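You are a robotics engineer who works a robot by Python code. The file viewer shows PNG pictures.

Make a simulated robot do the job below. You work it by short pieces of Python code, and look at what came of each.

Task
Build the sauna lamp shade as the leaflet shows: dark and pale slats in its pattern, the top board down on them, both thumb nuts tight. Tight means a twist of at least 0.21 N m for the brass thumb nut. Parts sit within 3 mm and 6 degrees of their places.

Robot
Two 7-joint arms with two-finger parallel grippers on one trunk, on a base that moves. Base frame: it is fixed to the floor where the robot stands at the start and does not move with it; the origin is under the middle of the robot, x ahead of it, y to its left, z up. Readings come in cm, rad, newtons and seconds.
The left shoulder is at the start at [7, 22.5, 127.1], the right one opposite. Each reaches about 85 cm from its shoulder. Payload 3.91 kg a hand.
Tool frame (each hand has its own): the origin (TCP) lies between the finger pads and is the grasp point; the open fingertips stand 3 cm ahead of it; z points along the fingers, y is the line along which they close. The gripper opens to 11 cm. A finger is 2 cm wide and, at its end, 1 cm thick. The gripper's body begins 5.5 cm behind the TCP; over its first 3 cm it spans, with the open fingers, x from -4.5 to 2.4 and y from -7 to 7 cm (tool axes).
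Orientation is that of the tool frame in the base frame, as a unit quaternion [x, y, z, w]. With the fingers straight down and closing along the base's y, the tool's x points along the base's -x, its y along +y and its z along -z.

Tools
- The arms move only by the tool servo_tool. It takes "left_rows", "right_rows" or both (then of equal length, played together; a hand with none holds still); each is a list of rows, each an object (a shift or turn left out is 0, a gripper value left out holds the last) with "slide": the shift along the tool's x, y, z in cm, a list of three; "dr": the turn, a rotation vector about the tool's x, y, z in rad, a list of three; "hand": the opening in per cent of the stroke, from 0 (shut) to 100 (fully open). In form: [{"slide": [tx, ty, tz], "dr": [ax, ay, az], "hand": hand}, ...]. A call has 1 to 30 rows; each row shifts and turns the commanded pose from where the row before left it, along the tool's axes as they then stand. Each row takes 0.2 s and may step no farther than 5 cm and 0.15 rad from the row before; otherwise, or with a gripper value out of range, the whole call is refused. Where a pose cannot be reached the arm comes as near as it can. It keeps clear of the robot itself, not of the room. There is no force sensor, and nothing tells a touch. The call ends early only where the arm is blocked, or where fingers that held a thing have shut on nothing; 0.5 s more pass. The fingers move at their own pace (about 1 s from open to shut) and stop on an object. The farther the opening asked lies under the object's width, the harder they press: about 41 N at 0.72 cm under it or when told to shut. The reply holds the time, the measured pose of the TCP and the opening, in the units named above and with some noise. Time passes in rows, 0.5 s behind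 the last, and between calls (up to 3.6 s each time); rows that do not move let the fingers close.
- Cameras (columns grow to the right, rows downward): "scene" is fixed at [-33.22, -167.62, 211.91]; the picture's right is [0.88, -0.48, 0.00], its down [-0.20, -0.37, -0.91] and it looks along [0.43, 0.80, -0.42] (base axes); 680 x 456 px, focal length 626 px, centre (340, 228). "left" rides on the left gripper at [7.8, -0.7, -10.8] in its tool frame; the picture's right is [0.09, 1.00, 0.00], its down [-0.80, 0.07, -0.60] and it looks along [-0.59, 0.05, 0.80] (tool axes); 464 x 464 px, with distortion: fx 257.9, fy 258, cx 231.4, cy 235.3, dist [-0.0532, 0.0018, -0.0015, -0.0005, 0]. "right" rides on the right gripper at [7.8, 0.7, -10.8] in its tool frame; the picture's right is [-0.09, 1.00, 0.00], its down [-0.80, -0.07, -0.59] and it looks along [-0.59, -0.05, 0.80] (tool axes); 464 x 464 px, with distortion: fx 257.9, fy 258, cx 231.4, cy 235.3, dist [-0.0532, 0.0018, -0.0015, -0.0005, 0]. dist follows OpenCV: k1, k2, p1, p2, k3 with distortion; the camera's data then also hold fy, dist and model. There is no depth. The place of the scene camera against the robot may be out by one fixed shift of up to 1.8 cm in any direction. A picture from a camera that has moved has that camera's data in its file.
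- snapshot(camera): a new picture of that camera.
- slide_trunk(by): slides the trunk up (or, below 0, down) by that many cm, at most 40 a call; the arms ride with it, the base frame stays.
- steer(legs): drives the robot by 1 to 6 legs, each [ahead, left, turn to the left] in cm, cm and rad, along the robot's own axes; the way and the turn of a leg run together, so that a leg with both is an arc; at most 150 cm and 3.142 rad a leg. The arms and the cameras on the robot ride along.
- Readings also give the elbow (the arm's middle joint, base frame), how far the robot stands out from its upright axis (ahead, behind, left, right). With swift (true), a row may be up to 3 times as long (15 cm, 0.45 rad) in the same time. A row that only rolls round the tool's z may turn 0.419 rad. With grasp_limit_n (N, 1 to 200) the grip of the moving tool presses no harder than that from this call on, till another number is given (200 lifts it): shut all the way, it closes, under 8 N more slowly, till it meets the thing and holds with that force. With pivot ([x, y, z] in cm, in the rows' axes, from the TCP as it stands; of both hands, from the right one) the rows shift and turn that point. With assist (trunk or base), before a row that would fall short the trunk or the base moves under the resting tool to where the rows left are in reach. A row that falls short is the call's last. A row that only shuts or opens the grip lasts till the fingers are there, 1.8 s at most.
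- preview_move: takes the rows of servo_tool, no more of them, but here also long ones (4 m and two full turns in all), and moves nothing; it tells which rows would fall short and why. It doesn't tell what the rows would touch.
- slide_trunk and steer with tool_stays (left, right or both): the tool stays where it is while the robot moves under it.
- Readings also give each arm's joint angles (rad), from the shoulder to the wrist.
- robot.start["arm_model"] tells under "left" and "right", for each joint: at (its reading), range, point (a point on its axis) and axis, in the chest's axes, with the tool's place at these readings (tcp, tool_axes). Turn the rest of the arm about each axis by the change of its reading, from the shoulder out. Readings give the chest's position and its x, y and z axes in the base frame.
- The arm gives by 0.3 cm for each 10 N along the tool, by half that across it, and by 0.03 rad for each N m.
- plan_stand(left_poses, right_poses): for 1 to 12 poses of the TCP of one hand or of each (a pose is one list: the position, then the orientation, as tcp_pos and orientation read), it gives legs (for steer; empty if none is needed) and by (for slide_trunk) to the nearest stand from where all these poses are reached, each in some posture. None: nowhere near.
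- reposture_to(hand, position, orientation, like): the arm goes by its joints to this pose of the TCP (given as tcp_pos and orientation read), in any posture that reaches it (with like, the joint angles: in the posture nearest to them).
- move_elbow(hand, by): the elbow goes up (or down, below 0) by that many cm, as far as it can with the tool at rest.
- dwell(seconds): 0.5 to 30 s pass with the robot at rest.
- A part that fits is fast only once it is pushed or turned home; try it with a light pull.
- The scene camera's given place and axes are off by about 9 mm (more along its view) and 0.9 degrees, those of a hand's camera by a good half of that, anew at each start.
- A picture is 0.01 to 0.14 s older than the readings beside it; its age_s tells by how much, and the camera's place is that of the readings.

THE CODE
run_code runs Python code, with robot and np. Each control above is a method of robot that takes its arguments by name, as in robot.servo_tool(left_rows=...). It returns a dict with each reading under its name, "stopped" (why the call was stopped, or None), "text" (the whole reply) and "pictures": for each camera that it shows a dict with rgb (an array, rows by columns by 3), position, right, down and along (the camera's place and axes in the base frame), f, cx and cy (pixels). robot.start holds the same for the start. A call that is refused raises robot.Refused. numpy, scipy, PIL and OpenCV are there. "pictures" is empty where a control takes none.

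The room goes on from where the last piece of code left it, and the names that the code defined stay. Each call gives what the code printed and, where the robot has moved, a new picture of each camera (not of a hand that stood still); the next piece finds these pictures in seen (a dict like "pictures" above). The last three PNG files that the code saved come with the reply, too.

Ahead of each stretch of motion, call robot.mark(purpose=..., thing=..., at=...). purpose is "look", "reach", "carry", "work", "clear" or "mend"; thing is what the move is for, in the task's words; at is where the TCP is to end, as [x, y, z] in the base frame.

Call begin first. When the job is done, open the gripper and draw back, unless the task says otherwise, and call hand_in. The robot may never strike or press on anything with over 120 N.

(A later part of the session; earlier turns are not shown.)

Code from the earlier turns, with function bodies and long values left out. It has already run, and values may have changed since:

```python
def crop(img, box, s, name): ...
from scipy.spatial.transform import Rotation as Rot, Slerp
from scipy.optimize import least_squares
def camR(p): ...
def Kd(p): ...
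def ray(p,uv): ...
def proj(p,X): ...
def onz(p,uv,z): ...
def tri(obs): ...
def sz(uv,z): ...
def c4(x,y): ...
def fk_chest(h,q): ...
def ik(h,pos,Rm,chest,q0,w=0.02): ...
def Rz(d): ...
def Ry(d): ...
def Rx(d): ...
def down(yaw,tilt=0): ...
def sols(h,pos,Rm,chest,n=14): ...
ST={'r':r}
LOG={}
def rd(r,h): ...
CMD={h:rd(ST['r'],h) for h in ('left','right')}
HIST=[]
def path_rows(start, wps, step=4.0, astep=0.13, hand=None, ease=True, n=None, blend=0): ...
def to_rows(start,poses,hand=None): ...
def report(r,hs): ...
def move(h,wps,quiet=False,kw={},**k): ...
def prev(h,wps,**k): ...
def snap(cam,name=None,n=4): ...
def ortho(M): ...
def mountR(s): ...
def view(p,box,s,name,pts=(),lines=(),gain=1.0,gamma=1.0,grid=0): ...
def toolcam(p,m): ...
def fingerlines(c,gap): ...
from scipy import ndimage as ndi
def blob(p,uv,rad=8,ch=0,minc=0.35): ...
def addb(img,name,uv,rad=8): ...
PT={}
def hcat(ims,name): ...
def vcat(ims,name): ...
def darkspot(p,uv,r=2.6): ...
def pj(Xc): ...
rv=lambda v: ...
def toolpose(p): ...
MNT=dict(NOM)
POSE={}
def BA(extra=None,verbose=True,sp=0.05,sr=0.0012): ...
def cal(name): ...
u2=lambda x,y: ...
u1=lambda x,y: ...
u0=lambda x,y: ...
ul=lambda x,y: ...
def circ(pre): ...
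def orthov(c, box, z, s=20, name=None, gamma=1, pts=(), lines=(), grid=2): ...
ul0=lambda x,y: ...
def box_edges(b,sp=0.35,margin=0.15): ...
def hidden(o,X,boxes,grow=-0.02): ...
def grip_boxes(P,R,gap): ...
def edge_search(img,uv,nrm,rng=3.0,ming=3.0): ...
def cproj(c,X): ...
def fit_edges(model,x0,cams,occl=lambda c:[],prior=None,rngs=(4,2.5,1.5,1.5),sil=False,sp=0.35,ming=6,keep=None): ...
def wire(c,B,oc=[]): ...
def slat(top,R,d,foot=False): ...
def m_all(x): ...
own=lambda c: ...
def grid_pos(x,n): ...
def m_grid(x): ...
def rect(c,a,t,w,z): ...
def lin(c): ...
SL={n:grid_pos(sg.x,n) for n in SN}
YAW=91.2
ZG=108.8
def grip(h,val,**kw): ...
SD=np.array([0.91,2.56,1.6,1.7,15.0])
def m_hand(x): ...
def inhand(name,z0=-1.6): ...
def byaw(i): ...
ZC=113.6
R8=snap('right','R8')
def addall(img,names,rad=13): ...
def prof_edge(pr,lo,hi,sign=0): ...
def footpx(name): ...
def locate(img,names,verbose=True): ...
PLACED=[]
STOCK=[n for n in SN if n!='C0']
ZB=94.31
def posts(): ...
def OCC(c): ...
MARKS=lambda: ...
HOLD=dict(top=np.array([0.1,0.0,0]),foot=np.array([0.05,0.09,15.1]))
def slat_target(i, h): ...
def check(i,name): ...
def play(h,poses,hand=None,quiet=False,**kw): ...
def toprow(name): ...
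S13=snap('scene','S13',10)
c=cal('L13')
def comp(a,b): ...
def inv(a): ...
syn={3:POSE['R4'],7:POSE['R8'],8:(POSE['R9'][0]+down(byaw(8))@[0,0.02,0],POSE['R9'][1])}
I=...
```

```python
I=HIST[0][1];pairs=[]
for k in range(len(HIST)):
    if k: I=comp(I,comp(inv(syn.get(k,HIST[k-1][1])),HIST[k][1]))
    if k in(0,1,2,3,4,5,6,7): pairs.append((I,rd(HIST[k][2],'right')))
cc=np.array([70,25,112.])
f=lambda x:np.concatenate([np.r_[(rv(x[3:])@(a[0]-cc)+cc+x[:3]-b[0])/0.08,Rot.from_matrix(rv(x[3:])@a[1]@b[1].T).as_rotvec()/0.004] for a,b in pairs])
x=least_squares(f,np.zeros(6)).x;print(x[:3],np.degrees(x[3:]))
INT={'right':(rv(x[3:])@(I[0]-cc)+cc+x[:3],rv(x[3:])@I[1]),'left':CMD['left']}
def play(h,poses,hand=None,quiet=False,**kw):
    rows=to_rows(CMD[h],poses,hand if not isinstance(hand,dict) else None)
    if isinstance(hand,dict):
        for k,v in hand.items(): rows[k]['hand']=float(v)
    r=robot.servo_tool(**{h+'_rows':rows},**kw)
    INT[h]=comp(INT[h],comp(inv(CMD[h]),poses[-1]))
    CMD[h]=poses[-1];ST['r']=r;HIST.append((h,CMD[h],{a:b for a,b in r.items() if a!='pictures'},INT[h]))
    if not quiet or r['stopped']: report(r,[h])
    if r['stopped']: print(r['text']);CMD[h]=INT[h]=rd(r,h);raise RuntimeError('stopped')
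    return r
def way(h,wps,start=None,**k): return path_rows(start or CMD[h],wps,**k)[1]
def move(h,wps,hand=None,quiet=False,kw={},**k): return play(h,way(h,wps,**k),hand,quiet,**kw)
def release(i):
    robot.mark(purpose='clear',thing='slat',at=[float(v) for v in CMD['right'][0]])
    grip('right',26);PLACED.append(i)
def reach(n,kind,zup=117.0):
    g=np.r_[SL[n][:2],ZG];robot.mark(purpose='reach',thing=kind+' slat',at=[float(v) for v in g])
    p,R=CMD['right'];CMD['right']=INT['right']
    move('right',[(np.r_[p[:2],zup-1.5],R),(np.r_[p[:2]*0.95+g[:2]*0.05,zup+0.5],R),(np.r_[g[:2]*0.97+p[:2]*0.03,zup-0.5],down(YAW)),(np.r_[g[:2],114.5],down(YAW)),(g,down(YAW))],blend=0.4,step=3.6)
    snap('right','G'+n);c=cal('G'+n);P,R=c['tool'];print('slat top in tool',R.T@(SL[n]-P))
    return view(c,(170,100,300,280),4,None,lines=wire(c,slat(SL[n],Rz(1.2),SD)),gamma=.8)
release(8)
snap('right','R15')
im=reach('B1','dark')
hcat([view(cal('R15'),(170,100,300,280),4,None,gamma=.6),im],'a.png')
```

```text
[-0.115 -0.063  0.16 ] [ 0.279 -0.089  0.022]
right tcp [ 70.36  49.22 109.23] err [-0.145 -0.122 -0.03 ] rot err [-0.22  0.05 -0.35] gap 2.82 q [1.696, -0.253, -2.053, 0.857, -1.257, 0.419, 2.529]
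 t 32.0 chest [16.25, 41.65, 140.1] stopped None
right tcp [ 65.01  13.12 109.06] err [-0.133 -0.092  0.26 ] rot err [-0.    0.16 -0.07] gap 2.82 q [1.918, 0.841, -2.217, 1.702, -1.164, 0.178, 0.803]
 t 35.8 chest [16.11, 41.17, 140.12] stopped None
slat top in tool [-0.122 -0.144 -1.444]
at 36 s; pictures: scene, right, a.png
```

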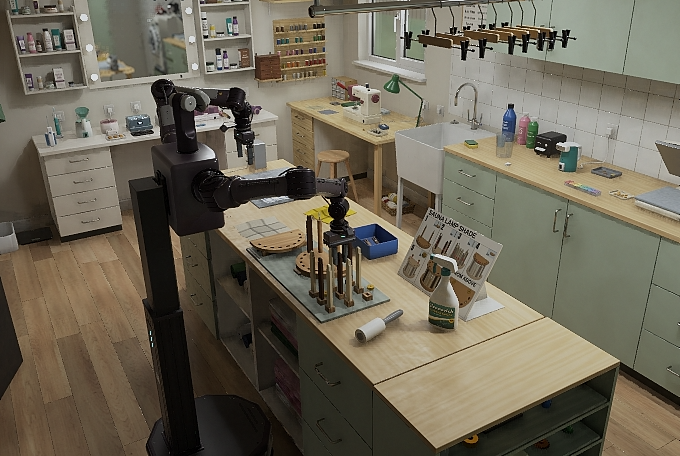

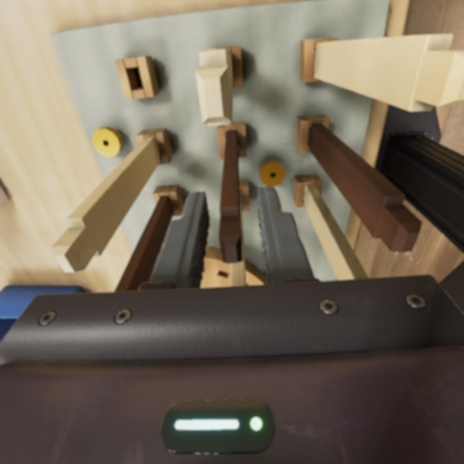

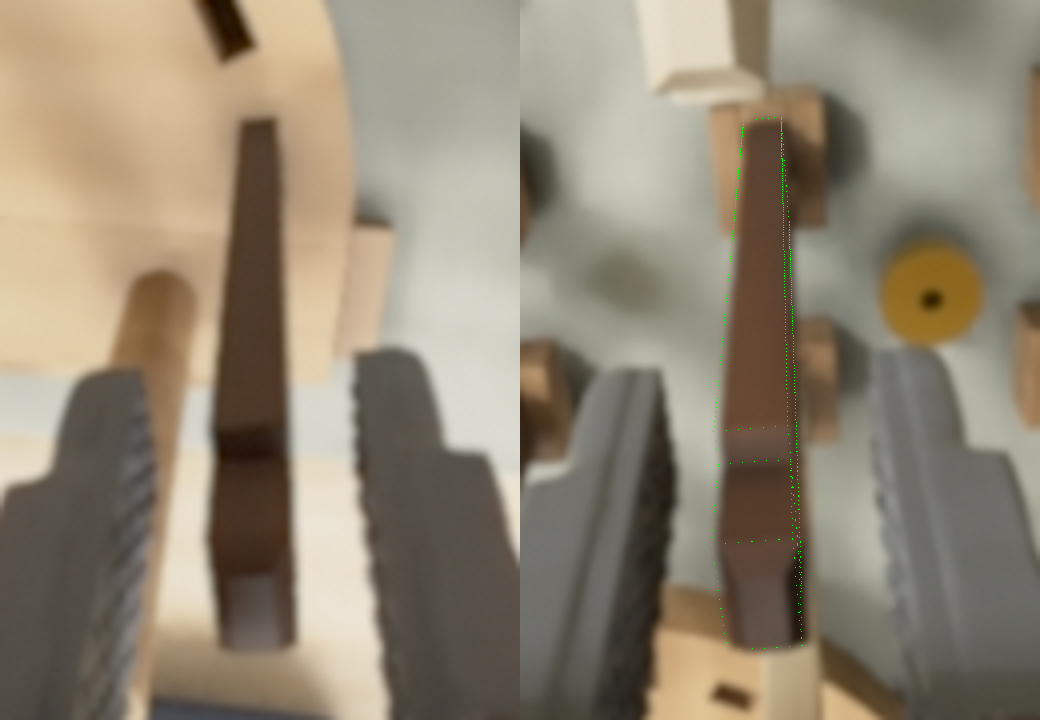

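```python
ZH=93.74
def sideline(name):
    a=lin(LOG[name])['rgb'];rows=[];cols=[]
    for r0 in range(146,186,8):
        m=a[r0:r0+8].mean(0);rc=r0+3.5;cc=232.9-(rc-127.3)*0.034;hw=5.5+(rc-127.3)*0.068
        l,gl=prof_edge(m,int(round(cc-hw-2)),int(round(cc-hw+2)));r_,gr=prof_edge(m,int(round(cc+hw-2)),int(round(cc+hw+2)))
        rows.append(rc);cols.append((l-(cc-hw),r_-(cc+hw),gl,gr))
    return np.array(cols)
def pick(n):
    grip('right',0);STOCK.remove(n);nm='H'+n;snap('right',nm)
    z=np.mean([toolpose(LOG[k])[0][2] for k in(nm,'G'+n)]);a=lin(LOG[nm])['rgb']
    v,gv=prof_edge(a[:,230:236].mean(1),123,133);P,R=toolpose(LOG[nm])
    foot=onz(toolcam(LOG[nm],MNT['right']),(232.9,v),z-ZH)-[1.32,0,0]
    pred=R.T@(np.r_[SL[n][:2],ZH]-P);up=R.T@[0,0,15.]
    print('end row %.2f g %.1f'%(v,gv),'foot',foot,'by pose',pred,'toprow',toprow(nm))
    if abs(foot[0]-pred[0])>0.2 or gv<4: foot[0]=pred[0]-0.06;print('using pose')
    HOLD['foot']=foot;HOLD['top']=np.array([foot[0]+up[0],0.0,foot[2]-15])
def carry(n,i,via,kind):
    tgt=slat_target(i,2.8);robot.mark(purpose='carry',thing=kind+' slat',at=[float(v) for v in slat_target(i,0)[0]])
    p,R=CMD['right'];lift=[(p+[0,0,1.0],R),(p+[0,0,2.8],R),(p+[0,0,4.2],R)]
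    wps=[(np.r_[x,y,ZC+.2],down(a)) for x,y,a in via]+[slat_target(i,3.9)]
    play('right',lift+way('right',wps,start=lift[-1],blend=0.4,step=3.0)+[slat_target(i,3.1),tgt,tgt])
def check(i,name):
    snap('right',name);P,R=locate(name,['B%d'%k for k in range(9) if k not in PLACED and k!=i]);a=HOLD['foot']-HOLD['top'];a/=np.linalg.norm(a)
    tip=P+R@(HOLD['foot']+2.3*a);e=tip-np.r_[PT['B%d'%i][:2],ZB]
    e=np.r_[(down(byaw(i)).T@e)[:2],e[2]]
    print('tip off (along, across, height)',e,'lean deg',np.degrees((down(byaw(i)).T@R@a)[:2]),'yaw err %.2f'%np.degrees(Rot.from_matrix(R@down(byaw(i)).T).as_rotvec()[2]),'side',np.median(sideline(name),0))
    c=cal(name);hcat([view(c,(195,90,275,170),9,None,gamma=.7,lines=[cproj(c,rect(PT['B%d'%k],byaw(k)+90,.95,1.65,ZB)) for k in range(9)]),view(c,(195,90,275,170),9,None,gamma=.7)],'a.png')
    return e
for k in range(9): PT['B%d'%k]=PT['B%d'%k]+[0,-0.07,0]
pick('B1')
carry('B1',6,[(69.1,14.2,YAW),(69.1,24,80)],'dark')
check(6,'A6')
```

```text
right tcp [ 65.1   13.03 108.91] err [-0.043 -0.182  0.11 ] rot err [-0.24 -0.41 -0.07] gap 0.9 q [1.92, 0.845, -2.217, 1.712, -1.161, 0.166, 0.81]
 t 36.7 chest [16.08, 41.18, 140.12] stopped None
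end row 129.22 g 24.9 foot [-0.186  0.076 15.227] by pose [-0.111  0.007 15.175] toprow [261.16, 204.4]
right tcp [ 64.49  45.45 112.32] err [ 0.077 -0.153 -0.018] rot err [-0.12  0.   -0.2 ] gap 0.9 q [1.859, -0.002, -2.002, 1.405, -1.194, 0.346, 2.091]
 t 41.5 chest [16.23, 41.3, 140.11] stopped None
A6 ['B0', 'B1', 'B2', 'B3', 'B4', 'B5'] rms px 0.10 shift [-0.01   0.046  0.043]
tip off (along, across, height) [ 0.059 -0.11   0.623] lean deg [ 0.034 -0.082] yaw err -0.13 side [ 0.255 -0.324 47.502 56.275]
at 42 s; pictures: scene, right, a.png
```

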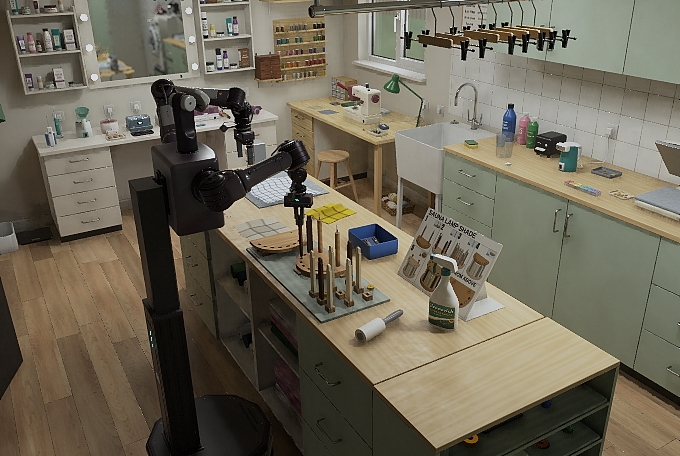

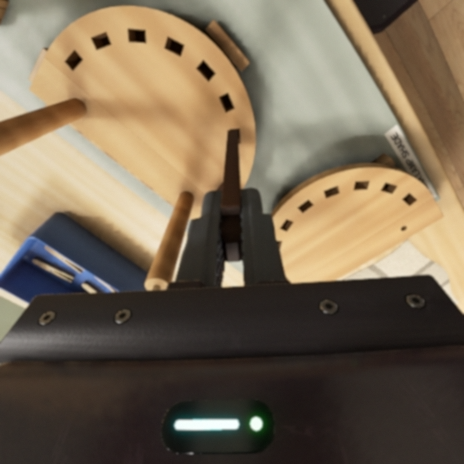

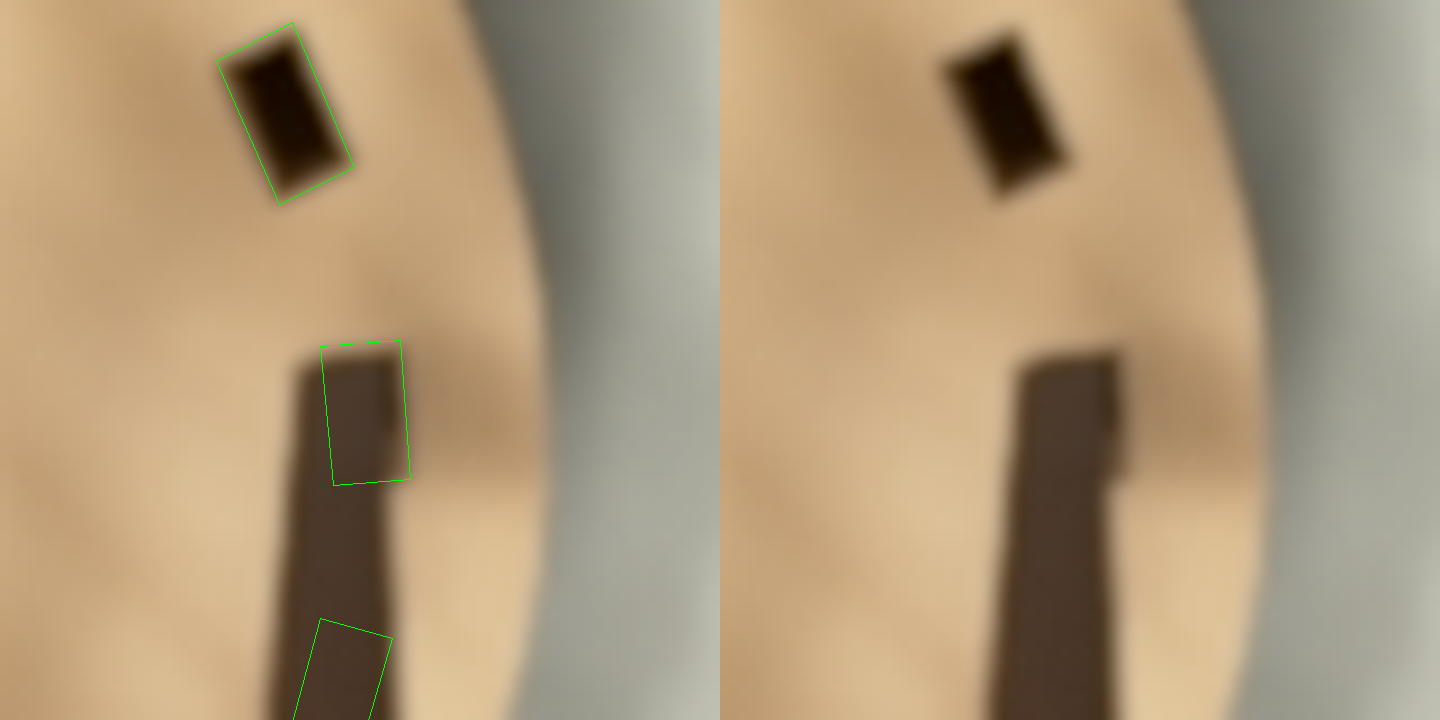

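```python
def insert(i,name,gain=0.8):
    P,R=POSE[name];p0,R0_=CMD['right']
    CMD['right']=(p0+gain*(P-p0),rv(gain*Rot.from_matrix(R@R0_.T).as_rotvec())@R0_)
    play('right',[slat_target(i,h) for h in(2.55,2.2,1.7,0.9,0.2,-0.25)])
    e=check(i,'I%d'%i);print('toprow',toprow('I%d'%i),'end row',prof_edge(lin(LOG['I%d'%i])['rgb'][:,230:236].mean(1),123,133));return e
insert(6,'A6')
```

```text
right tcp [ 64.43  45.66 109.43] err [0.017 0.057 0.142] rot err [ 0.13 -0.26 -0.2 ] gap 0.9 q [1.798, -0.017, -2.028, 1.377, -1.159, 0.3, 2.086]
 t 43.1 chest [16.12, 41.48, 140.14] stopped None
I6 ['B0', 'B1', 'B2', 'B3', 'B4', 'B5'] rms px 0.10 shift [-0.101 -0.032  0.061]
tip off (along, across, height) [-0.081  0.056 -2.356] lean deg [-0.173 -0.194] yaw err -0.05 side [ 0.321 -0.139 45.723 51.003]
toprow [261.11, 204.99] end row (np.float64(128.91826638101796), np.float64(17.16204964435054))
at 43 s; pictures: scene, right, a.png
```

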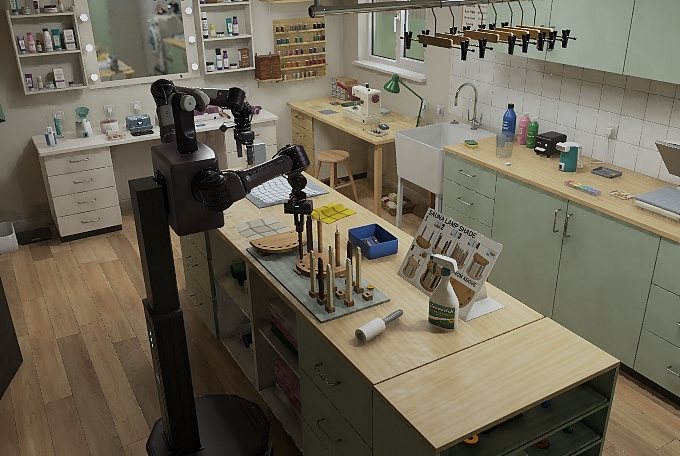

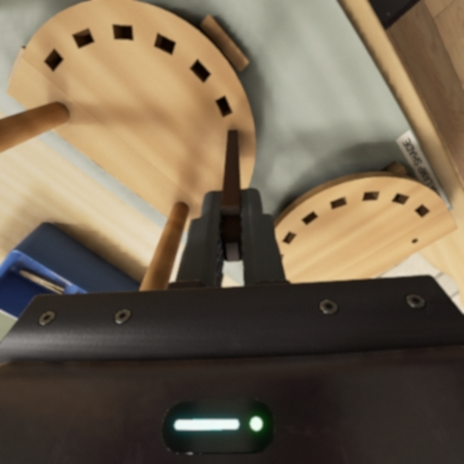

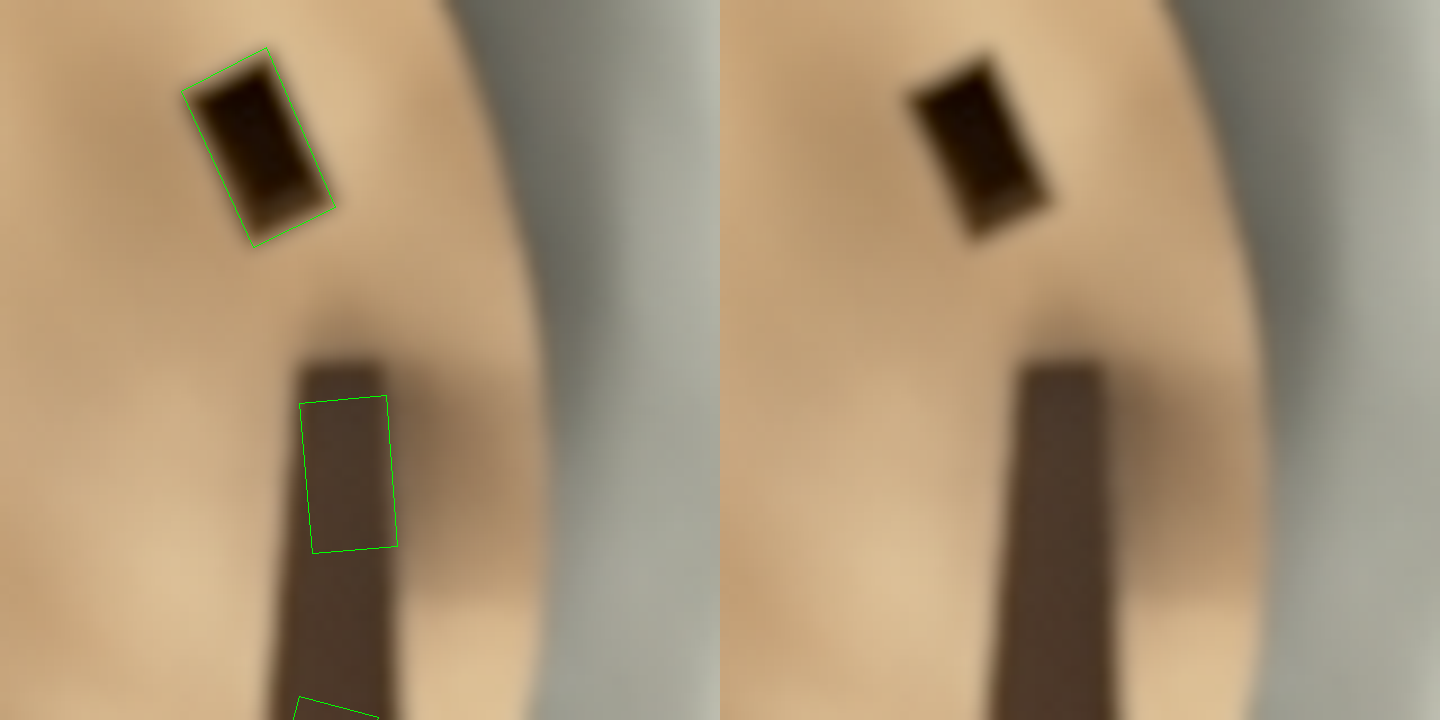

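```python
release(6)
im=reach('A1','dark');im.save('a.png')
```

```text
right tcp [ 64.19  45.66 109.28] err [-0.223  0.057 -0.008] rot err [-0.02 -0.2  -0.2 ] gap 2.86 q [1.794, -0.017, -2.028, 1.381, -1.159, 0.297, 2.089]
 t 44.0 chest [16.17, 41.52, 140.14] stopped None
right tcp [ 57.04  12.92 108.87] err [-0.033 -0.126  0.07 ] rot err [-0.32 -0.   -0.39] gap 2.86 q [1.997, 1.038, -2.255, 2.023, -1.201, 0.052, 0.908]
 t 47.9 chest [16.16, 41.29, 139.99] stopped None
slat top in tool [ 0.085 -0.002 -1.506]
at 48 s; pictures: scene, right, a.png
```

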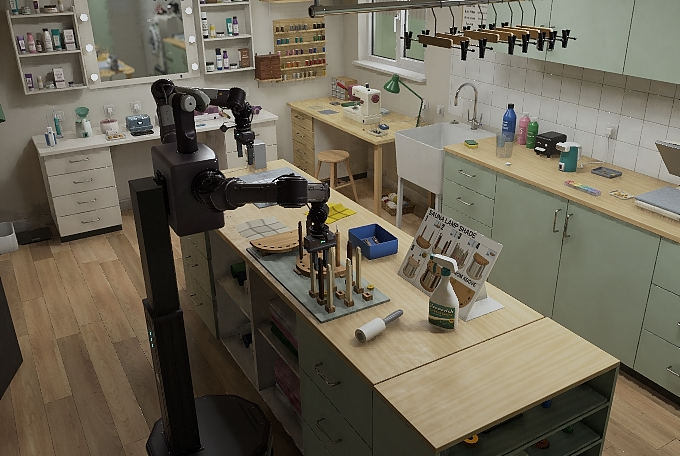

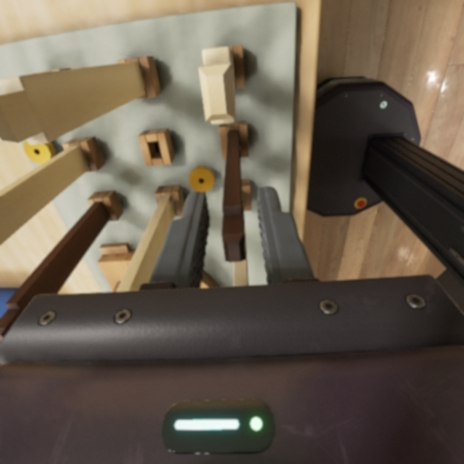

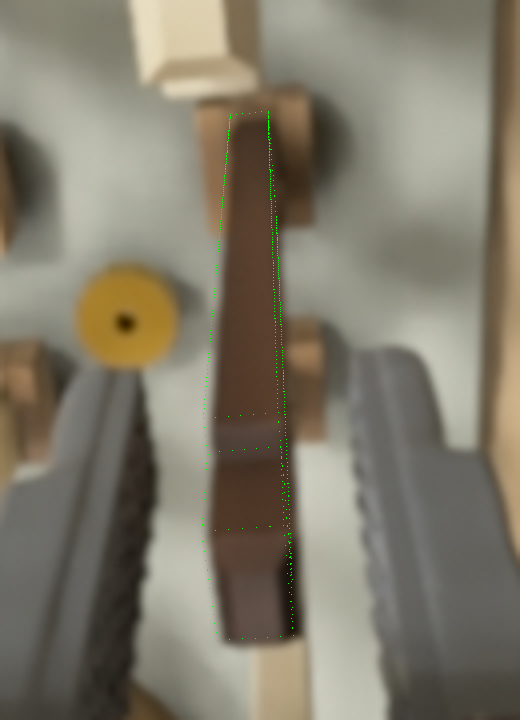

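```python
pick('A1')
carry('A1',2,[(61.0,14.0,YAW),(61.0,23,100)],'dark')
check(2,'A2')
```

```text
right tcp [ 57.07  12.97 108.86] err [-0.003 -0.076  0.06 ] rot err [0.08 0.08 0.01] gap 0.9 q [1.995, 1.04, -2.253, 2.021, -1.197, 0.054, 0.899]
 t 49.1 chest [16.14, 41.3, 139.99] stopped None
end row 125.63 g 10.3 foot [ 0.158  0.105 15.174] by pose [ 0.006  0.004 15.132] toprow [261.94, 205.67]
right tcp [ 64.6   32.77 112.34] err [-0.085 -0.237  0.056] rot err [ 0.21 -0.3  -0.31] gap 0.9 q [1.923, 0.375, -2.079, 1.689, -1.15, 0.274, 0.578]
 t 53.3 chest [16.16, 41.41, 140.16] stopped None
A2 ['B0', 'B1'] rms px 0.10 shift [0.03  0.005 0.016]
tip off (along, across, height) [-0.01   0.065  0.679] lean deg [-0.016 -0.316] yaw err -0.26 side [ 0.385  0.207 46.769 33.193]
at 53 s; pictures: scene, right, a.png
```

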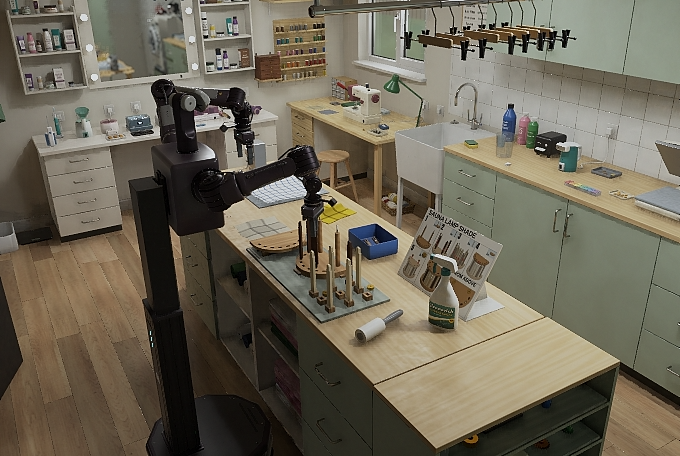

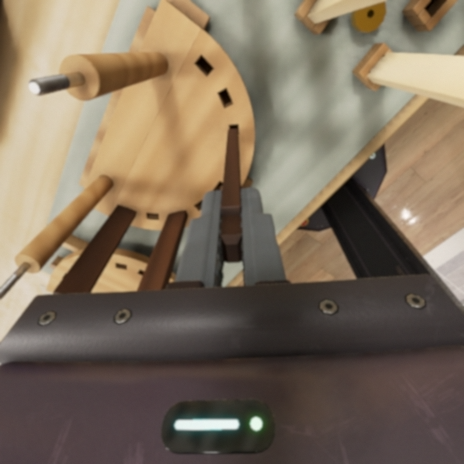

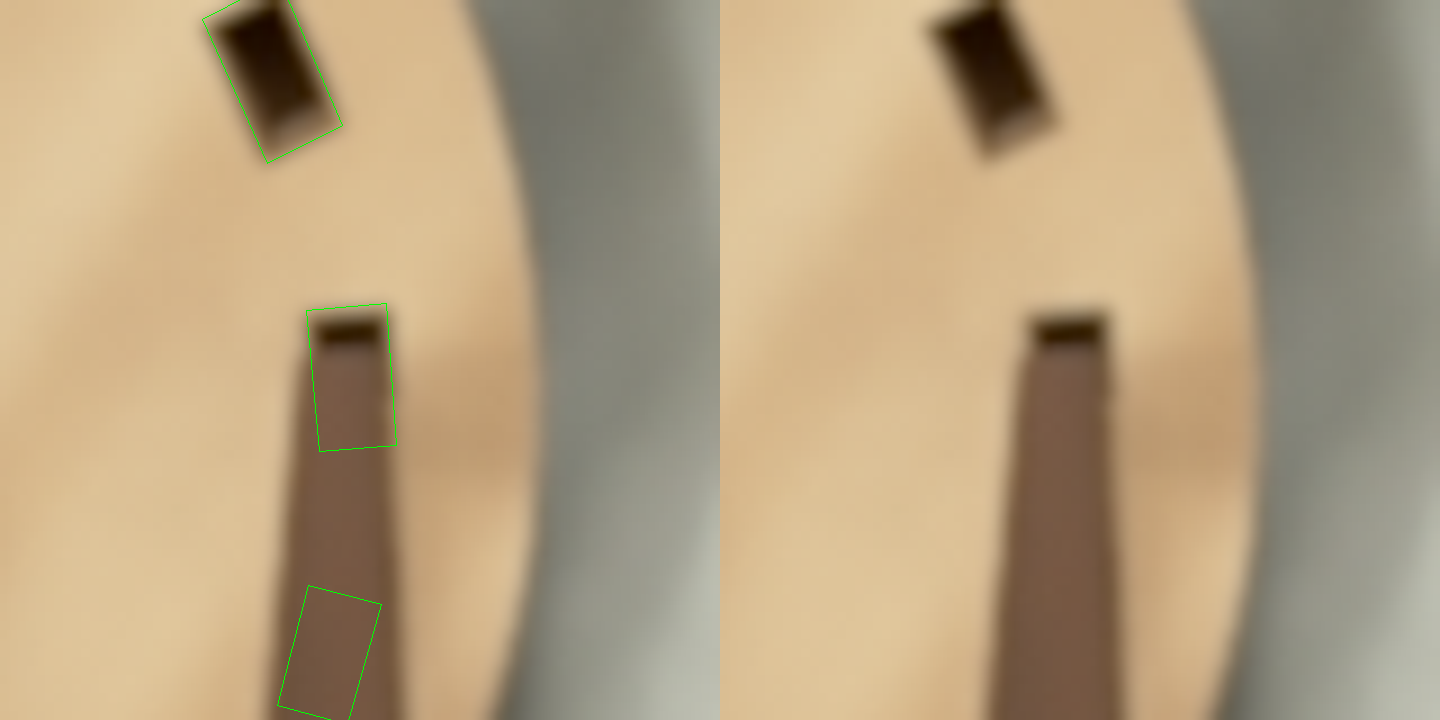

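```python
for n in('HA1','A2','HB1','R6'): print(n,np.round(lin(LOG[n])['rgb'][121:135,230:236].mean((1,2)),1))
print(prof_edge(lin(LOG['A2'])['rgb'][:,230:236].mean(1),127,132,1))
hcat([view(LOG[n],(212,110,252,150),12,None,gamma=.7,grid=5) for n in('HA1','A2','HB1')],'a.png')
```

```text
HA1 [46.8 31.1 22.8 20.2 19.4 19.7 19.2 15.3  8.6  4.6  3.9  4.1  4.3  4.5]
A2 [103.3 102.3  85.5  46.6  13.6   2.3   1.4   4.4   9.3  12.1  12.3  12.2  12.2  12.3]
HB1 [41.4 37.9 37.8 37.8 38.8 42.8 46.9 44.2 31.1 15.4  8.   7.   7.4  7.7]
R6 [49.9 44.6 42.9 45.3 48.7 46.9 35.1 19.1 10.7  9.7 10.3 10.6 11.  11.1]
(np.float64(128.5210428856459), np.float64(10.470449822771508))
at 53 s; pictures: a.png
```

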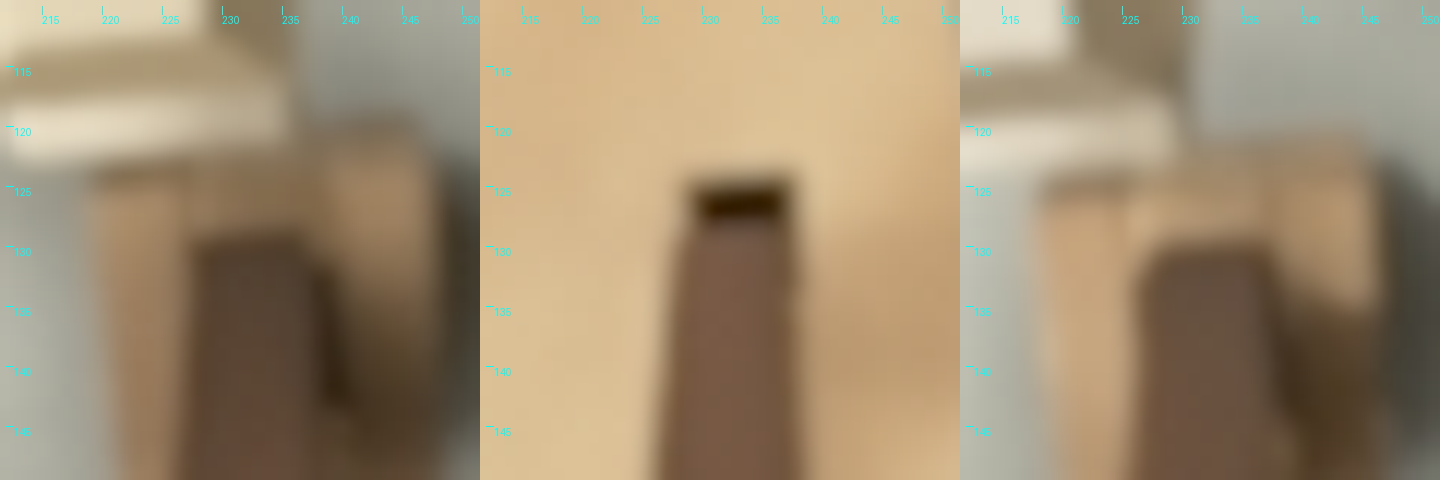

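```python
def prof_edge(pr,lo,hi,sign=0):
    g=ndi.gaussian_filter1d(pr,0.8,axis=0,order=1);g=np.linalg.norm(g,axis=1) if sign==0 else sign*g.sum(1)
    js=[j for j in range(lo,hi+1) if g[j]>=g[j-1] and g[j]>g[j+1]]
    if not js: return (lo+hi)/2,0.
    j=max(js,key=lambda j:g[j]);return float(j+0.5*(g[j-1]-g[j+1])/(g[j-1]-2*g[j]+g[j+1])),float(g[j])
def setrow(v):
    f=onz(toolcam(R8,MNT['right']),(232.9,v),HOLD['foot'][2])-[1.32,0,0];HOLD['top'][0]+=f[0]-HOLD['foot'][0];HOLD['foot']=f
setrow(128.45);print(HOLD)
def insert(i,name,gain=0.8):
    P,R=POSE[name];p0,R0_=CMD['right']
    CMD['right']=(p0+gain*(P-p0),rv(gain*Rot.from_matrix(R@R0_.T).as_rotvec())@R0_)
    play('right',[slat_target(i,h) for h in(2.7,2.4,2.0,1.5,0.8,0.2,-0.25)])
    e=check(i,'I%d'%i);print('toprow',toprow('I%d'%i),'end row',prof_edge(lin(LOG['I%d'%i])['rgb'][:,230:236].mean(1),123,133));return e
insert(2,'A2')
```

```text
{'top': array([-0.104,  0.   ,  0.174]), 'foot': array([-0.102,  0.083, 15.174])}
right tcp [ 64.86  32.89 109.36] err [0.004 0.079 0.126] rot err [-0.43  0.33  0.1 ] gap 0.9 q [1.876, 0.333, -2.129, 1.635, -1.1, 0.258, 0.562]
 t 55.1 chest [16.02, 41.37, 140.18] stopped None
I2 ['B0', 'B1'] rms px 0.14 shift [0.05  0.005 0.026]
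tip off (along, across, height) [-0.06   0.047 -2.353] lean deg [0.064 0.497] yaw err 0.15 side [ 0.49   0.503 49.664 37.799]
toprow [261.94, 204.97] end row (128.50419047077935, 44.376095938343795)
at 55 s; pictures: scene, right, a.png
```

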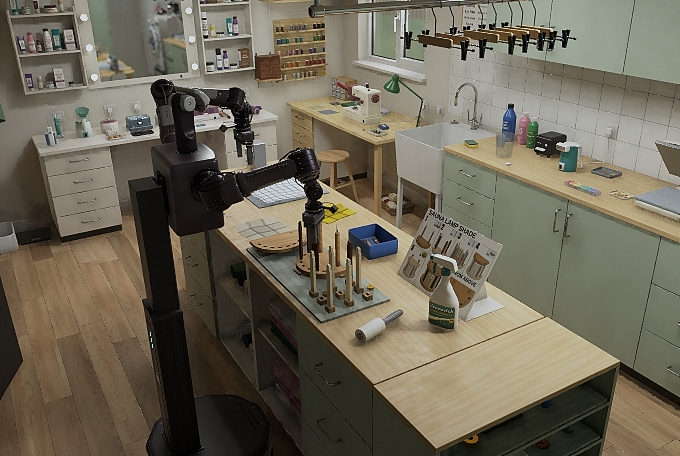

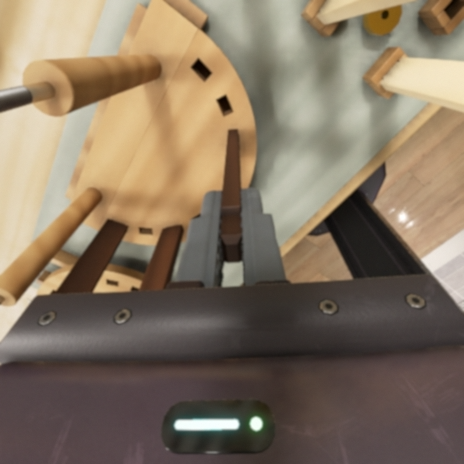

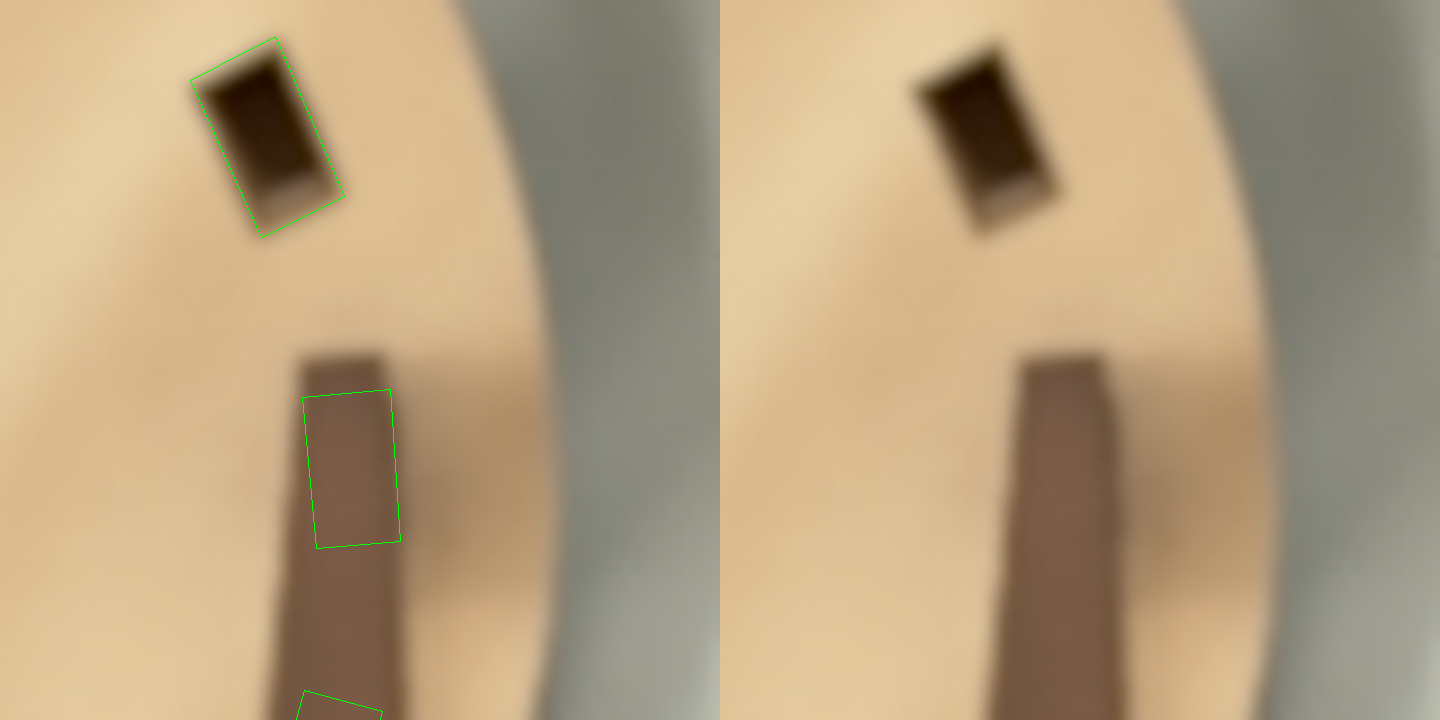

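```python
release(2)
im=reach('C2','dark');im.save('a.png')
```

```text
right tcp [ 65.06  32.8  109.26] err [ 0.204 -0.011  0.026] rot err [-0.36 -0.08  0.09] gap 2.8 q [1.874, 0.337, -2.129, 1.644, -1.098, 0.244, 0.567]
 t 56.2 chest [16.11, 41.32, 140.0] stopped None
right tcp [ 73.05  19.62 108.8 ] err [-0.03  -0.142  0.   ] rot err [ 0.   -0.16 -0.23] gap 2.8 q [1.817, 0.506, -2.173, 1.335, -1.143, 0.316, 0.813]
 t 58.8 chest [16.31, 41.26, 140.04] stopped None
slat top in tool [-0.001 -0.017 -1.662]
at 59 s; pictures: scene, right, a.png
```

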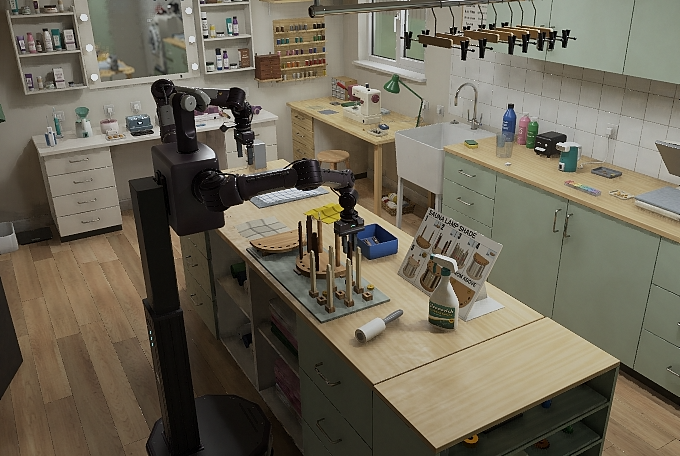

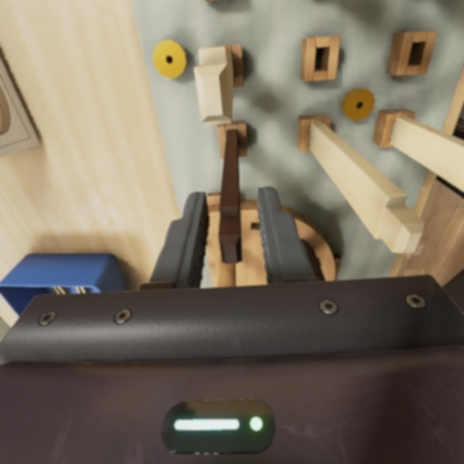

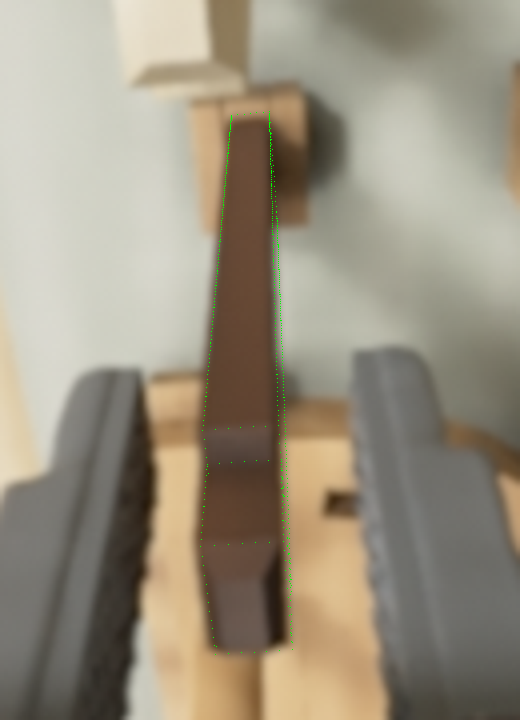

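```python
pick('C2')
carry('C2',0,[(71.2,26,150)],'dark')
check(0,'A0')
```

```text
right tcp [ 73.06  19.62 108.85] err [-0.02  -0.142  0.05 ] rot err [0.  0.  0.1] gap 0.94 q [1.817, 0.506, -2.173, 1.335, -1.145, 0.316, 0.813]
 t 59.7 chest [16.3, 41.24, 140.04] stopped None
end row 128.35 g 31.1 foot [-0.071  0.086 15.084] by pose [ 0.03   0.005 15.109] toprow [261.85, 205.09]
right tcp [ 70.86  29.51 112.29] err [ 0.005 -0.054  0.095] rot err [-0.09  0.17 -0.08] gap 0.94 q [1.951, 0.307, -2.224, 1.443, -1.08, 0.424, -0.293]
 t 63.4 chest [16.25, 41.31, 140.08] stopped None
A0 ['B7'] rms px 0.07 shift [-0.083 -0.006  0.022]
tip off (along, across, height) [-0.169  0.035  0.695] lean deg [-0.144  0.113] yaw err 0.01 side [ 0.128 -0.362 29.249 48.062]
at 63 s; pictures: scene, right, a.png
```

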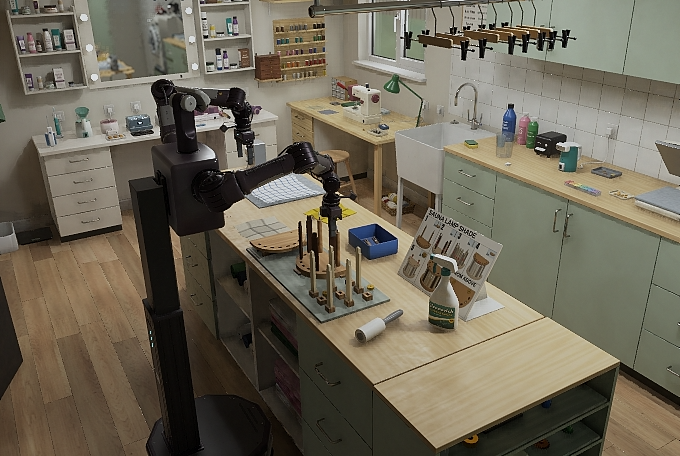

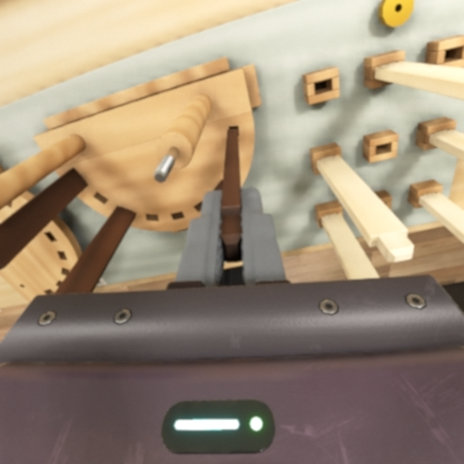

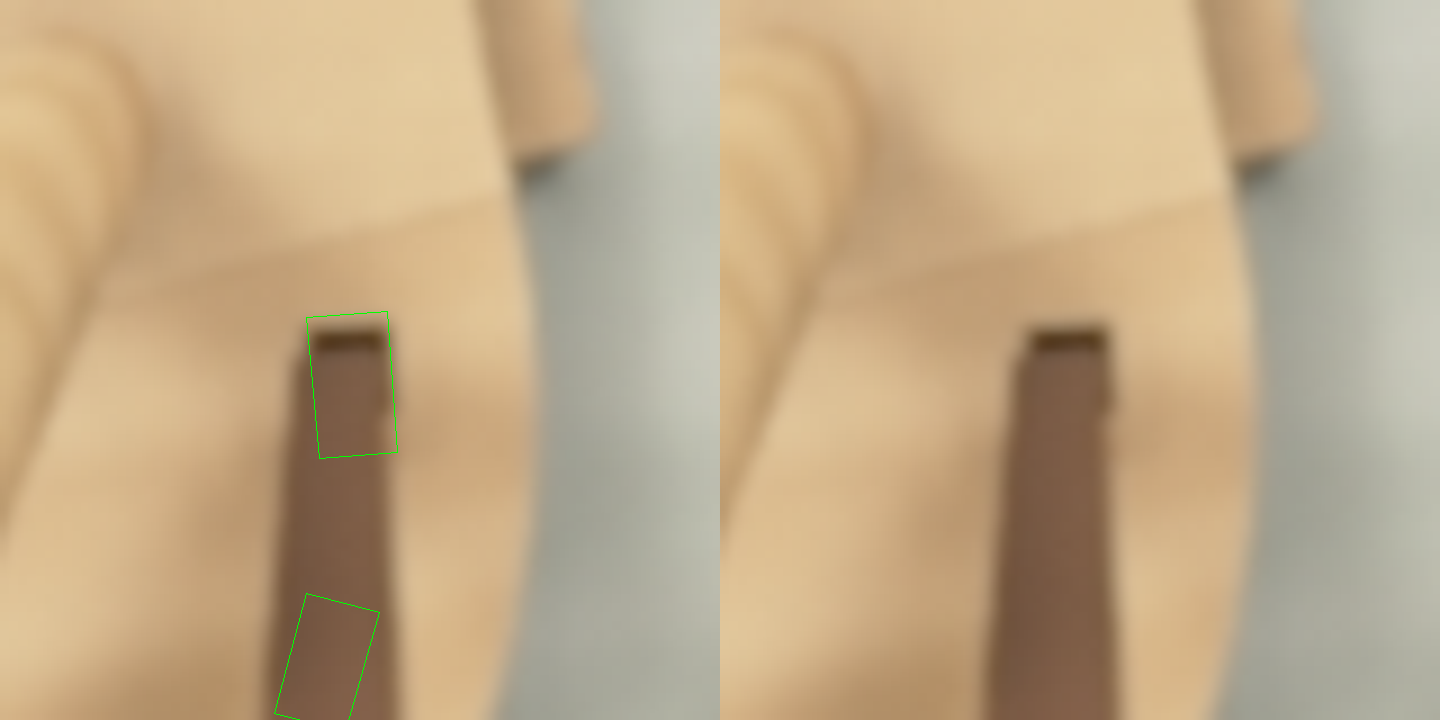

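```python
def locate(img,names,verbose=True,grow=0.35):
    p=LOG[img];P0,R0_=toolpose(p);t,Rm=MNT[p['cam']];POSE.pop(img,None);c=cal(img);X=[];U=[];used=[]
    for n in names:
        uv=cproj(c,PT[n])[0];dep=(PT[n]-c['position'])@c['along']
        if dep<5 or not(10<uv[0]<454 and 10<uv[1]<272): continue
        if hidden(c['position'],PT[n][None],OCC(c),grow)[0]: continue
        b=blob(p,uv,int(1.3*258/dep+3))
        if b is not None and np.linalg.norm(b[0]-uv)<3: X.append(PT[n]);U.append(b[0]);used.append(n)
    if not X: print('no marks');POSE[img]=(P0,R0_);return POSE[img]
    X=np.array(X);U=np.array(U)
    f=lambda x:np.r_[(pj(((X-P0-x[:3])@(rv(x[3:])@R0_)-t)@Rm)-U).ravel()/0.2,x/np.array([.06]*3+[.0012]*3)]
    s=least_squares(f,np.zeros(6),loss='soft_l1',f_scale=2,x_scale=[.05]*3+[.001]*3)
    POSE[img]=(P0+s.x[:3],rv(s.x[3:])@R0_);p['marks']=dict(zip(used,U))
    if verbose: print(img,used,'rms px %.2f'%(0.2*np.sqrt(np.mean(s.fun[:-6]**2))),'shift',s.x[:3])
    return POSE[img]
def nearedge(i,name):
    c=cal(name);uv=cproj(c,np.r_[PT['B%d'%i][:2],ZB]+down(byaw(i))@[0.8,0,0])[0];u=int(round(uv[0]));v=int(round(uv[1]))
    e=prof_edge(lin(c)['rgb'][:,u-2:u+3].mean(1),v-3,v+3,-1);print(name,'mortise end: seen minus predicted px %.2f'%(e[0]-uv[1]),'g %.0f'%e[1])
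locate('A0',['B4','B5','B7'],grow=0.0)
for i,n in((8,'R8'),(8,'R9'),(6,'A6'),(2,'A2'),(0,'A0')): nearedge(i,n)
insert(0,'A0')
```

```text
A0 ['B4', 'B5', 'B7'] rms px 0.16 shift [-0.068 -0.018  0.011]
R8 mortise end: seen minus predicted px -0.72 g 85
R9 mortise end: seen minus predicted px -0.78 g 71
A6 mortise end: seen minus predicted px 0.23 g 57
A2 mortise end: seen minus predicted px -0.06 g 100
A0 mortise end: seen minus predicted px 0.58 g 63
right tcp [ 70.85  29.52 109.3 ] err [-0.005 -0.044  0.155] rot err [-0.23 -0.05 -0.08] gap 0.94 q [1.864, 0.311, -2.197, 1.408, -1.077, 0.356, -0.314]
 t 65.2 chest [15.98, 41.29, 139.95] stopped None
I0 ['B5', 'B7'] rms px 0.12 shift [-0.019 -0.022  0.007]
tip off (along, across, height) [-0.049  0.058 -2.258] lean deg [0.121 0.122] yaw err 0.05 side [ 0.272  0.061 24.557 42.876]
toprow [261.54, 204.78] end row (128.47518972157627, 30.63254361762865)
at 65 s; pictures: scene, right, a.png
```

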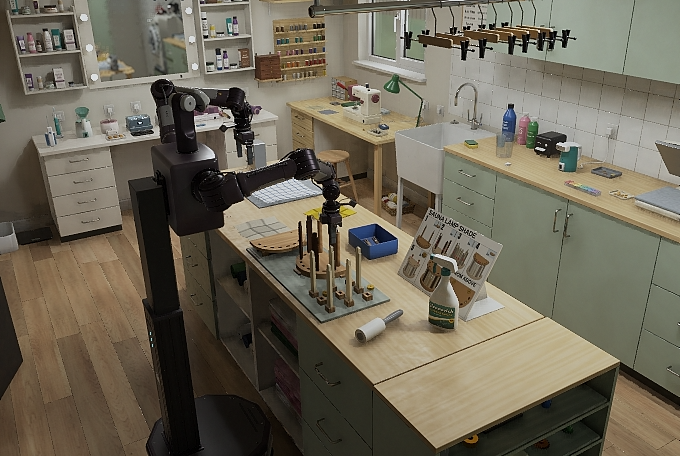

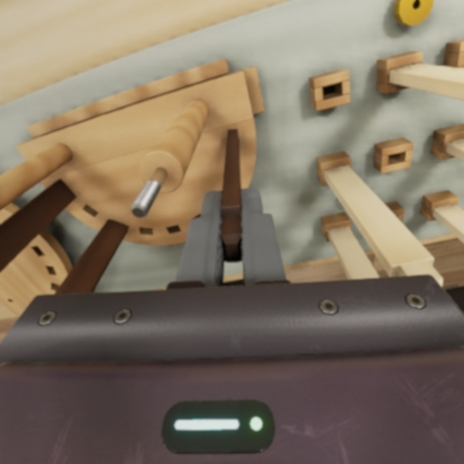

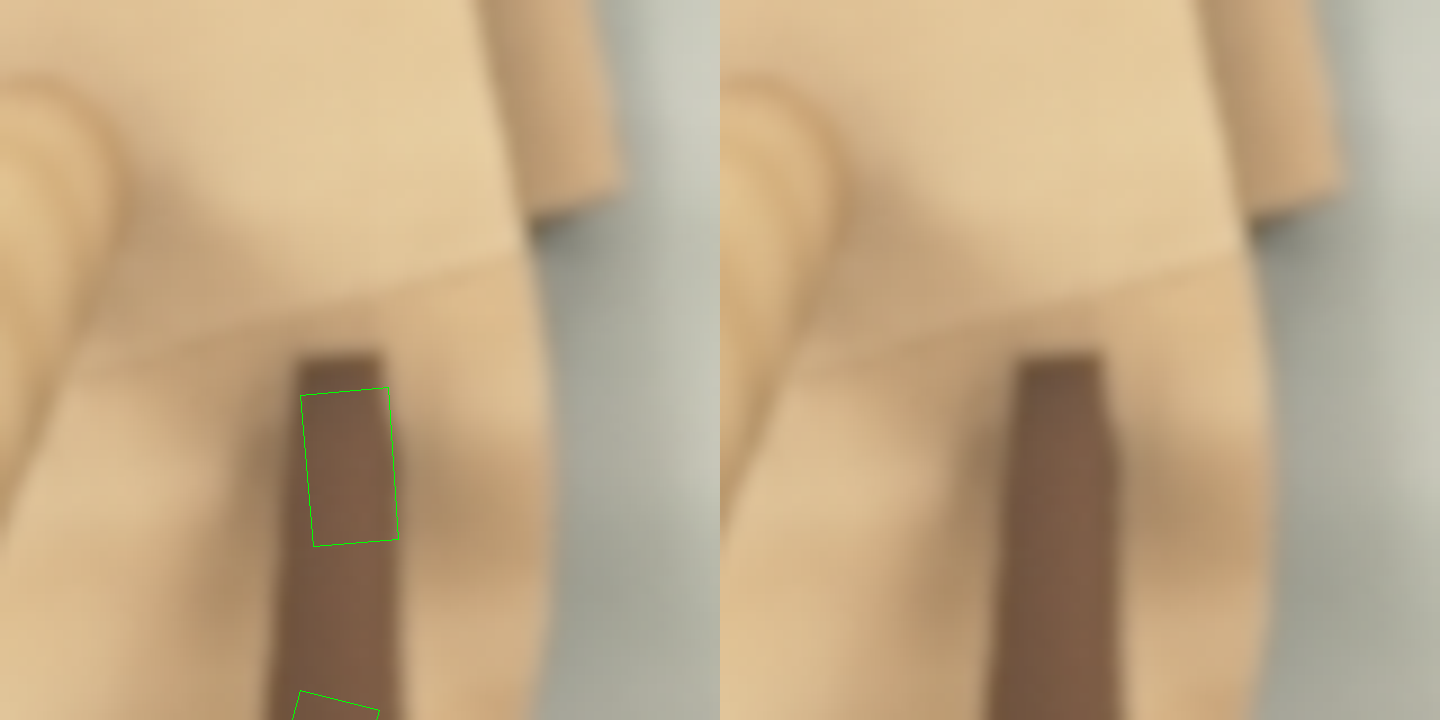

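```python
release(0)
im=reach('B2','pale');im.save('a.png')
```

```text
right tcp [ 70.92  29.5  109.13] err [ 0.065 -0.064 -0.015] rot err [ 0.33 -0.32 -0.08] gap 2.81 q [1.861, 0.318, -2.196, 1.415, -1.068, 0.347, -0.312]
 t 66.4 chest [16.12, 41.4, 139.92] stopped None
right tcp [ 65.02  19.57 108.99] err [ 0.009 -0.025  0.19 ] rot err [-0.24 -0.08 -0.07] gap 2.81 q [1.859, 0.717, -2.122, 1.726, -1.183, 0.154, 0.96]
 t 70.2 chest [16.15, 41.28, 140.06] stopped None
slat top in tool [ 0.032 -0.119 -1.503]
at 70 s; pictures: scene, right, a.png
```

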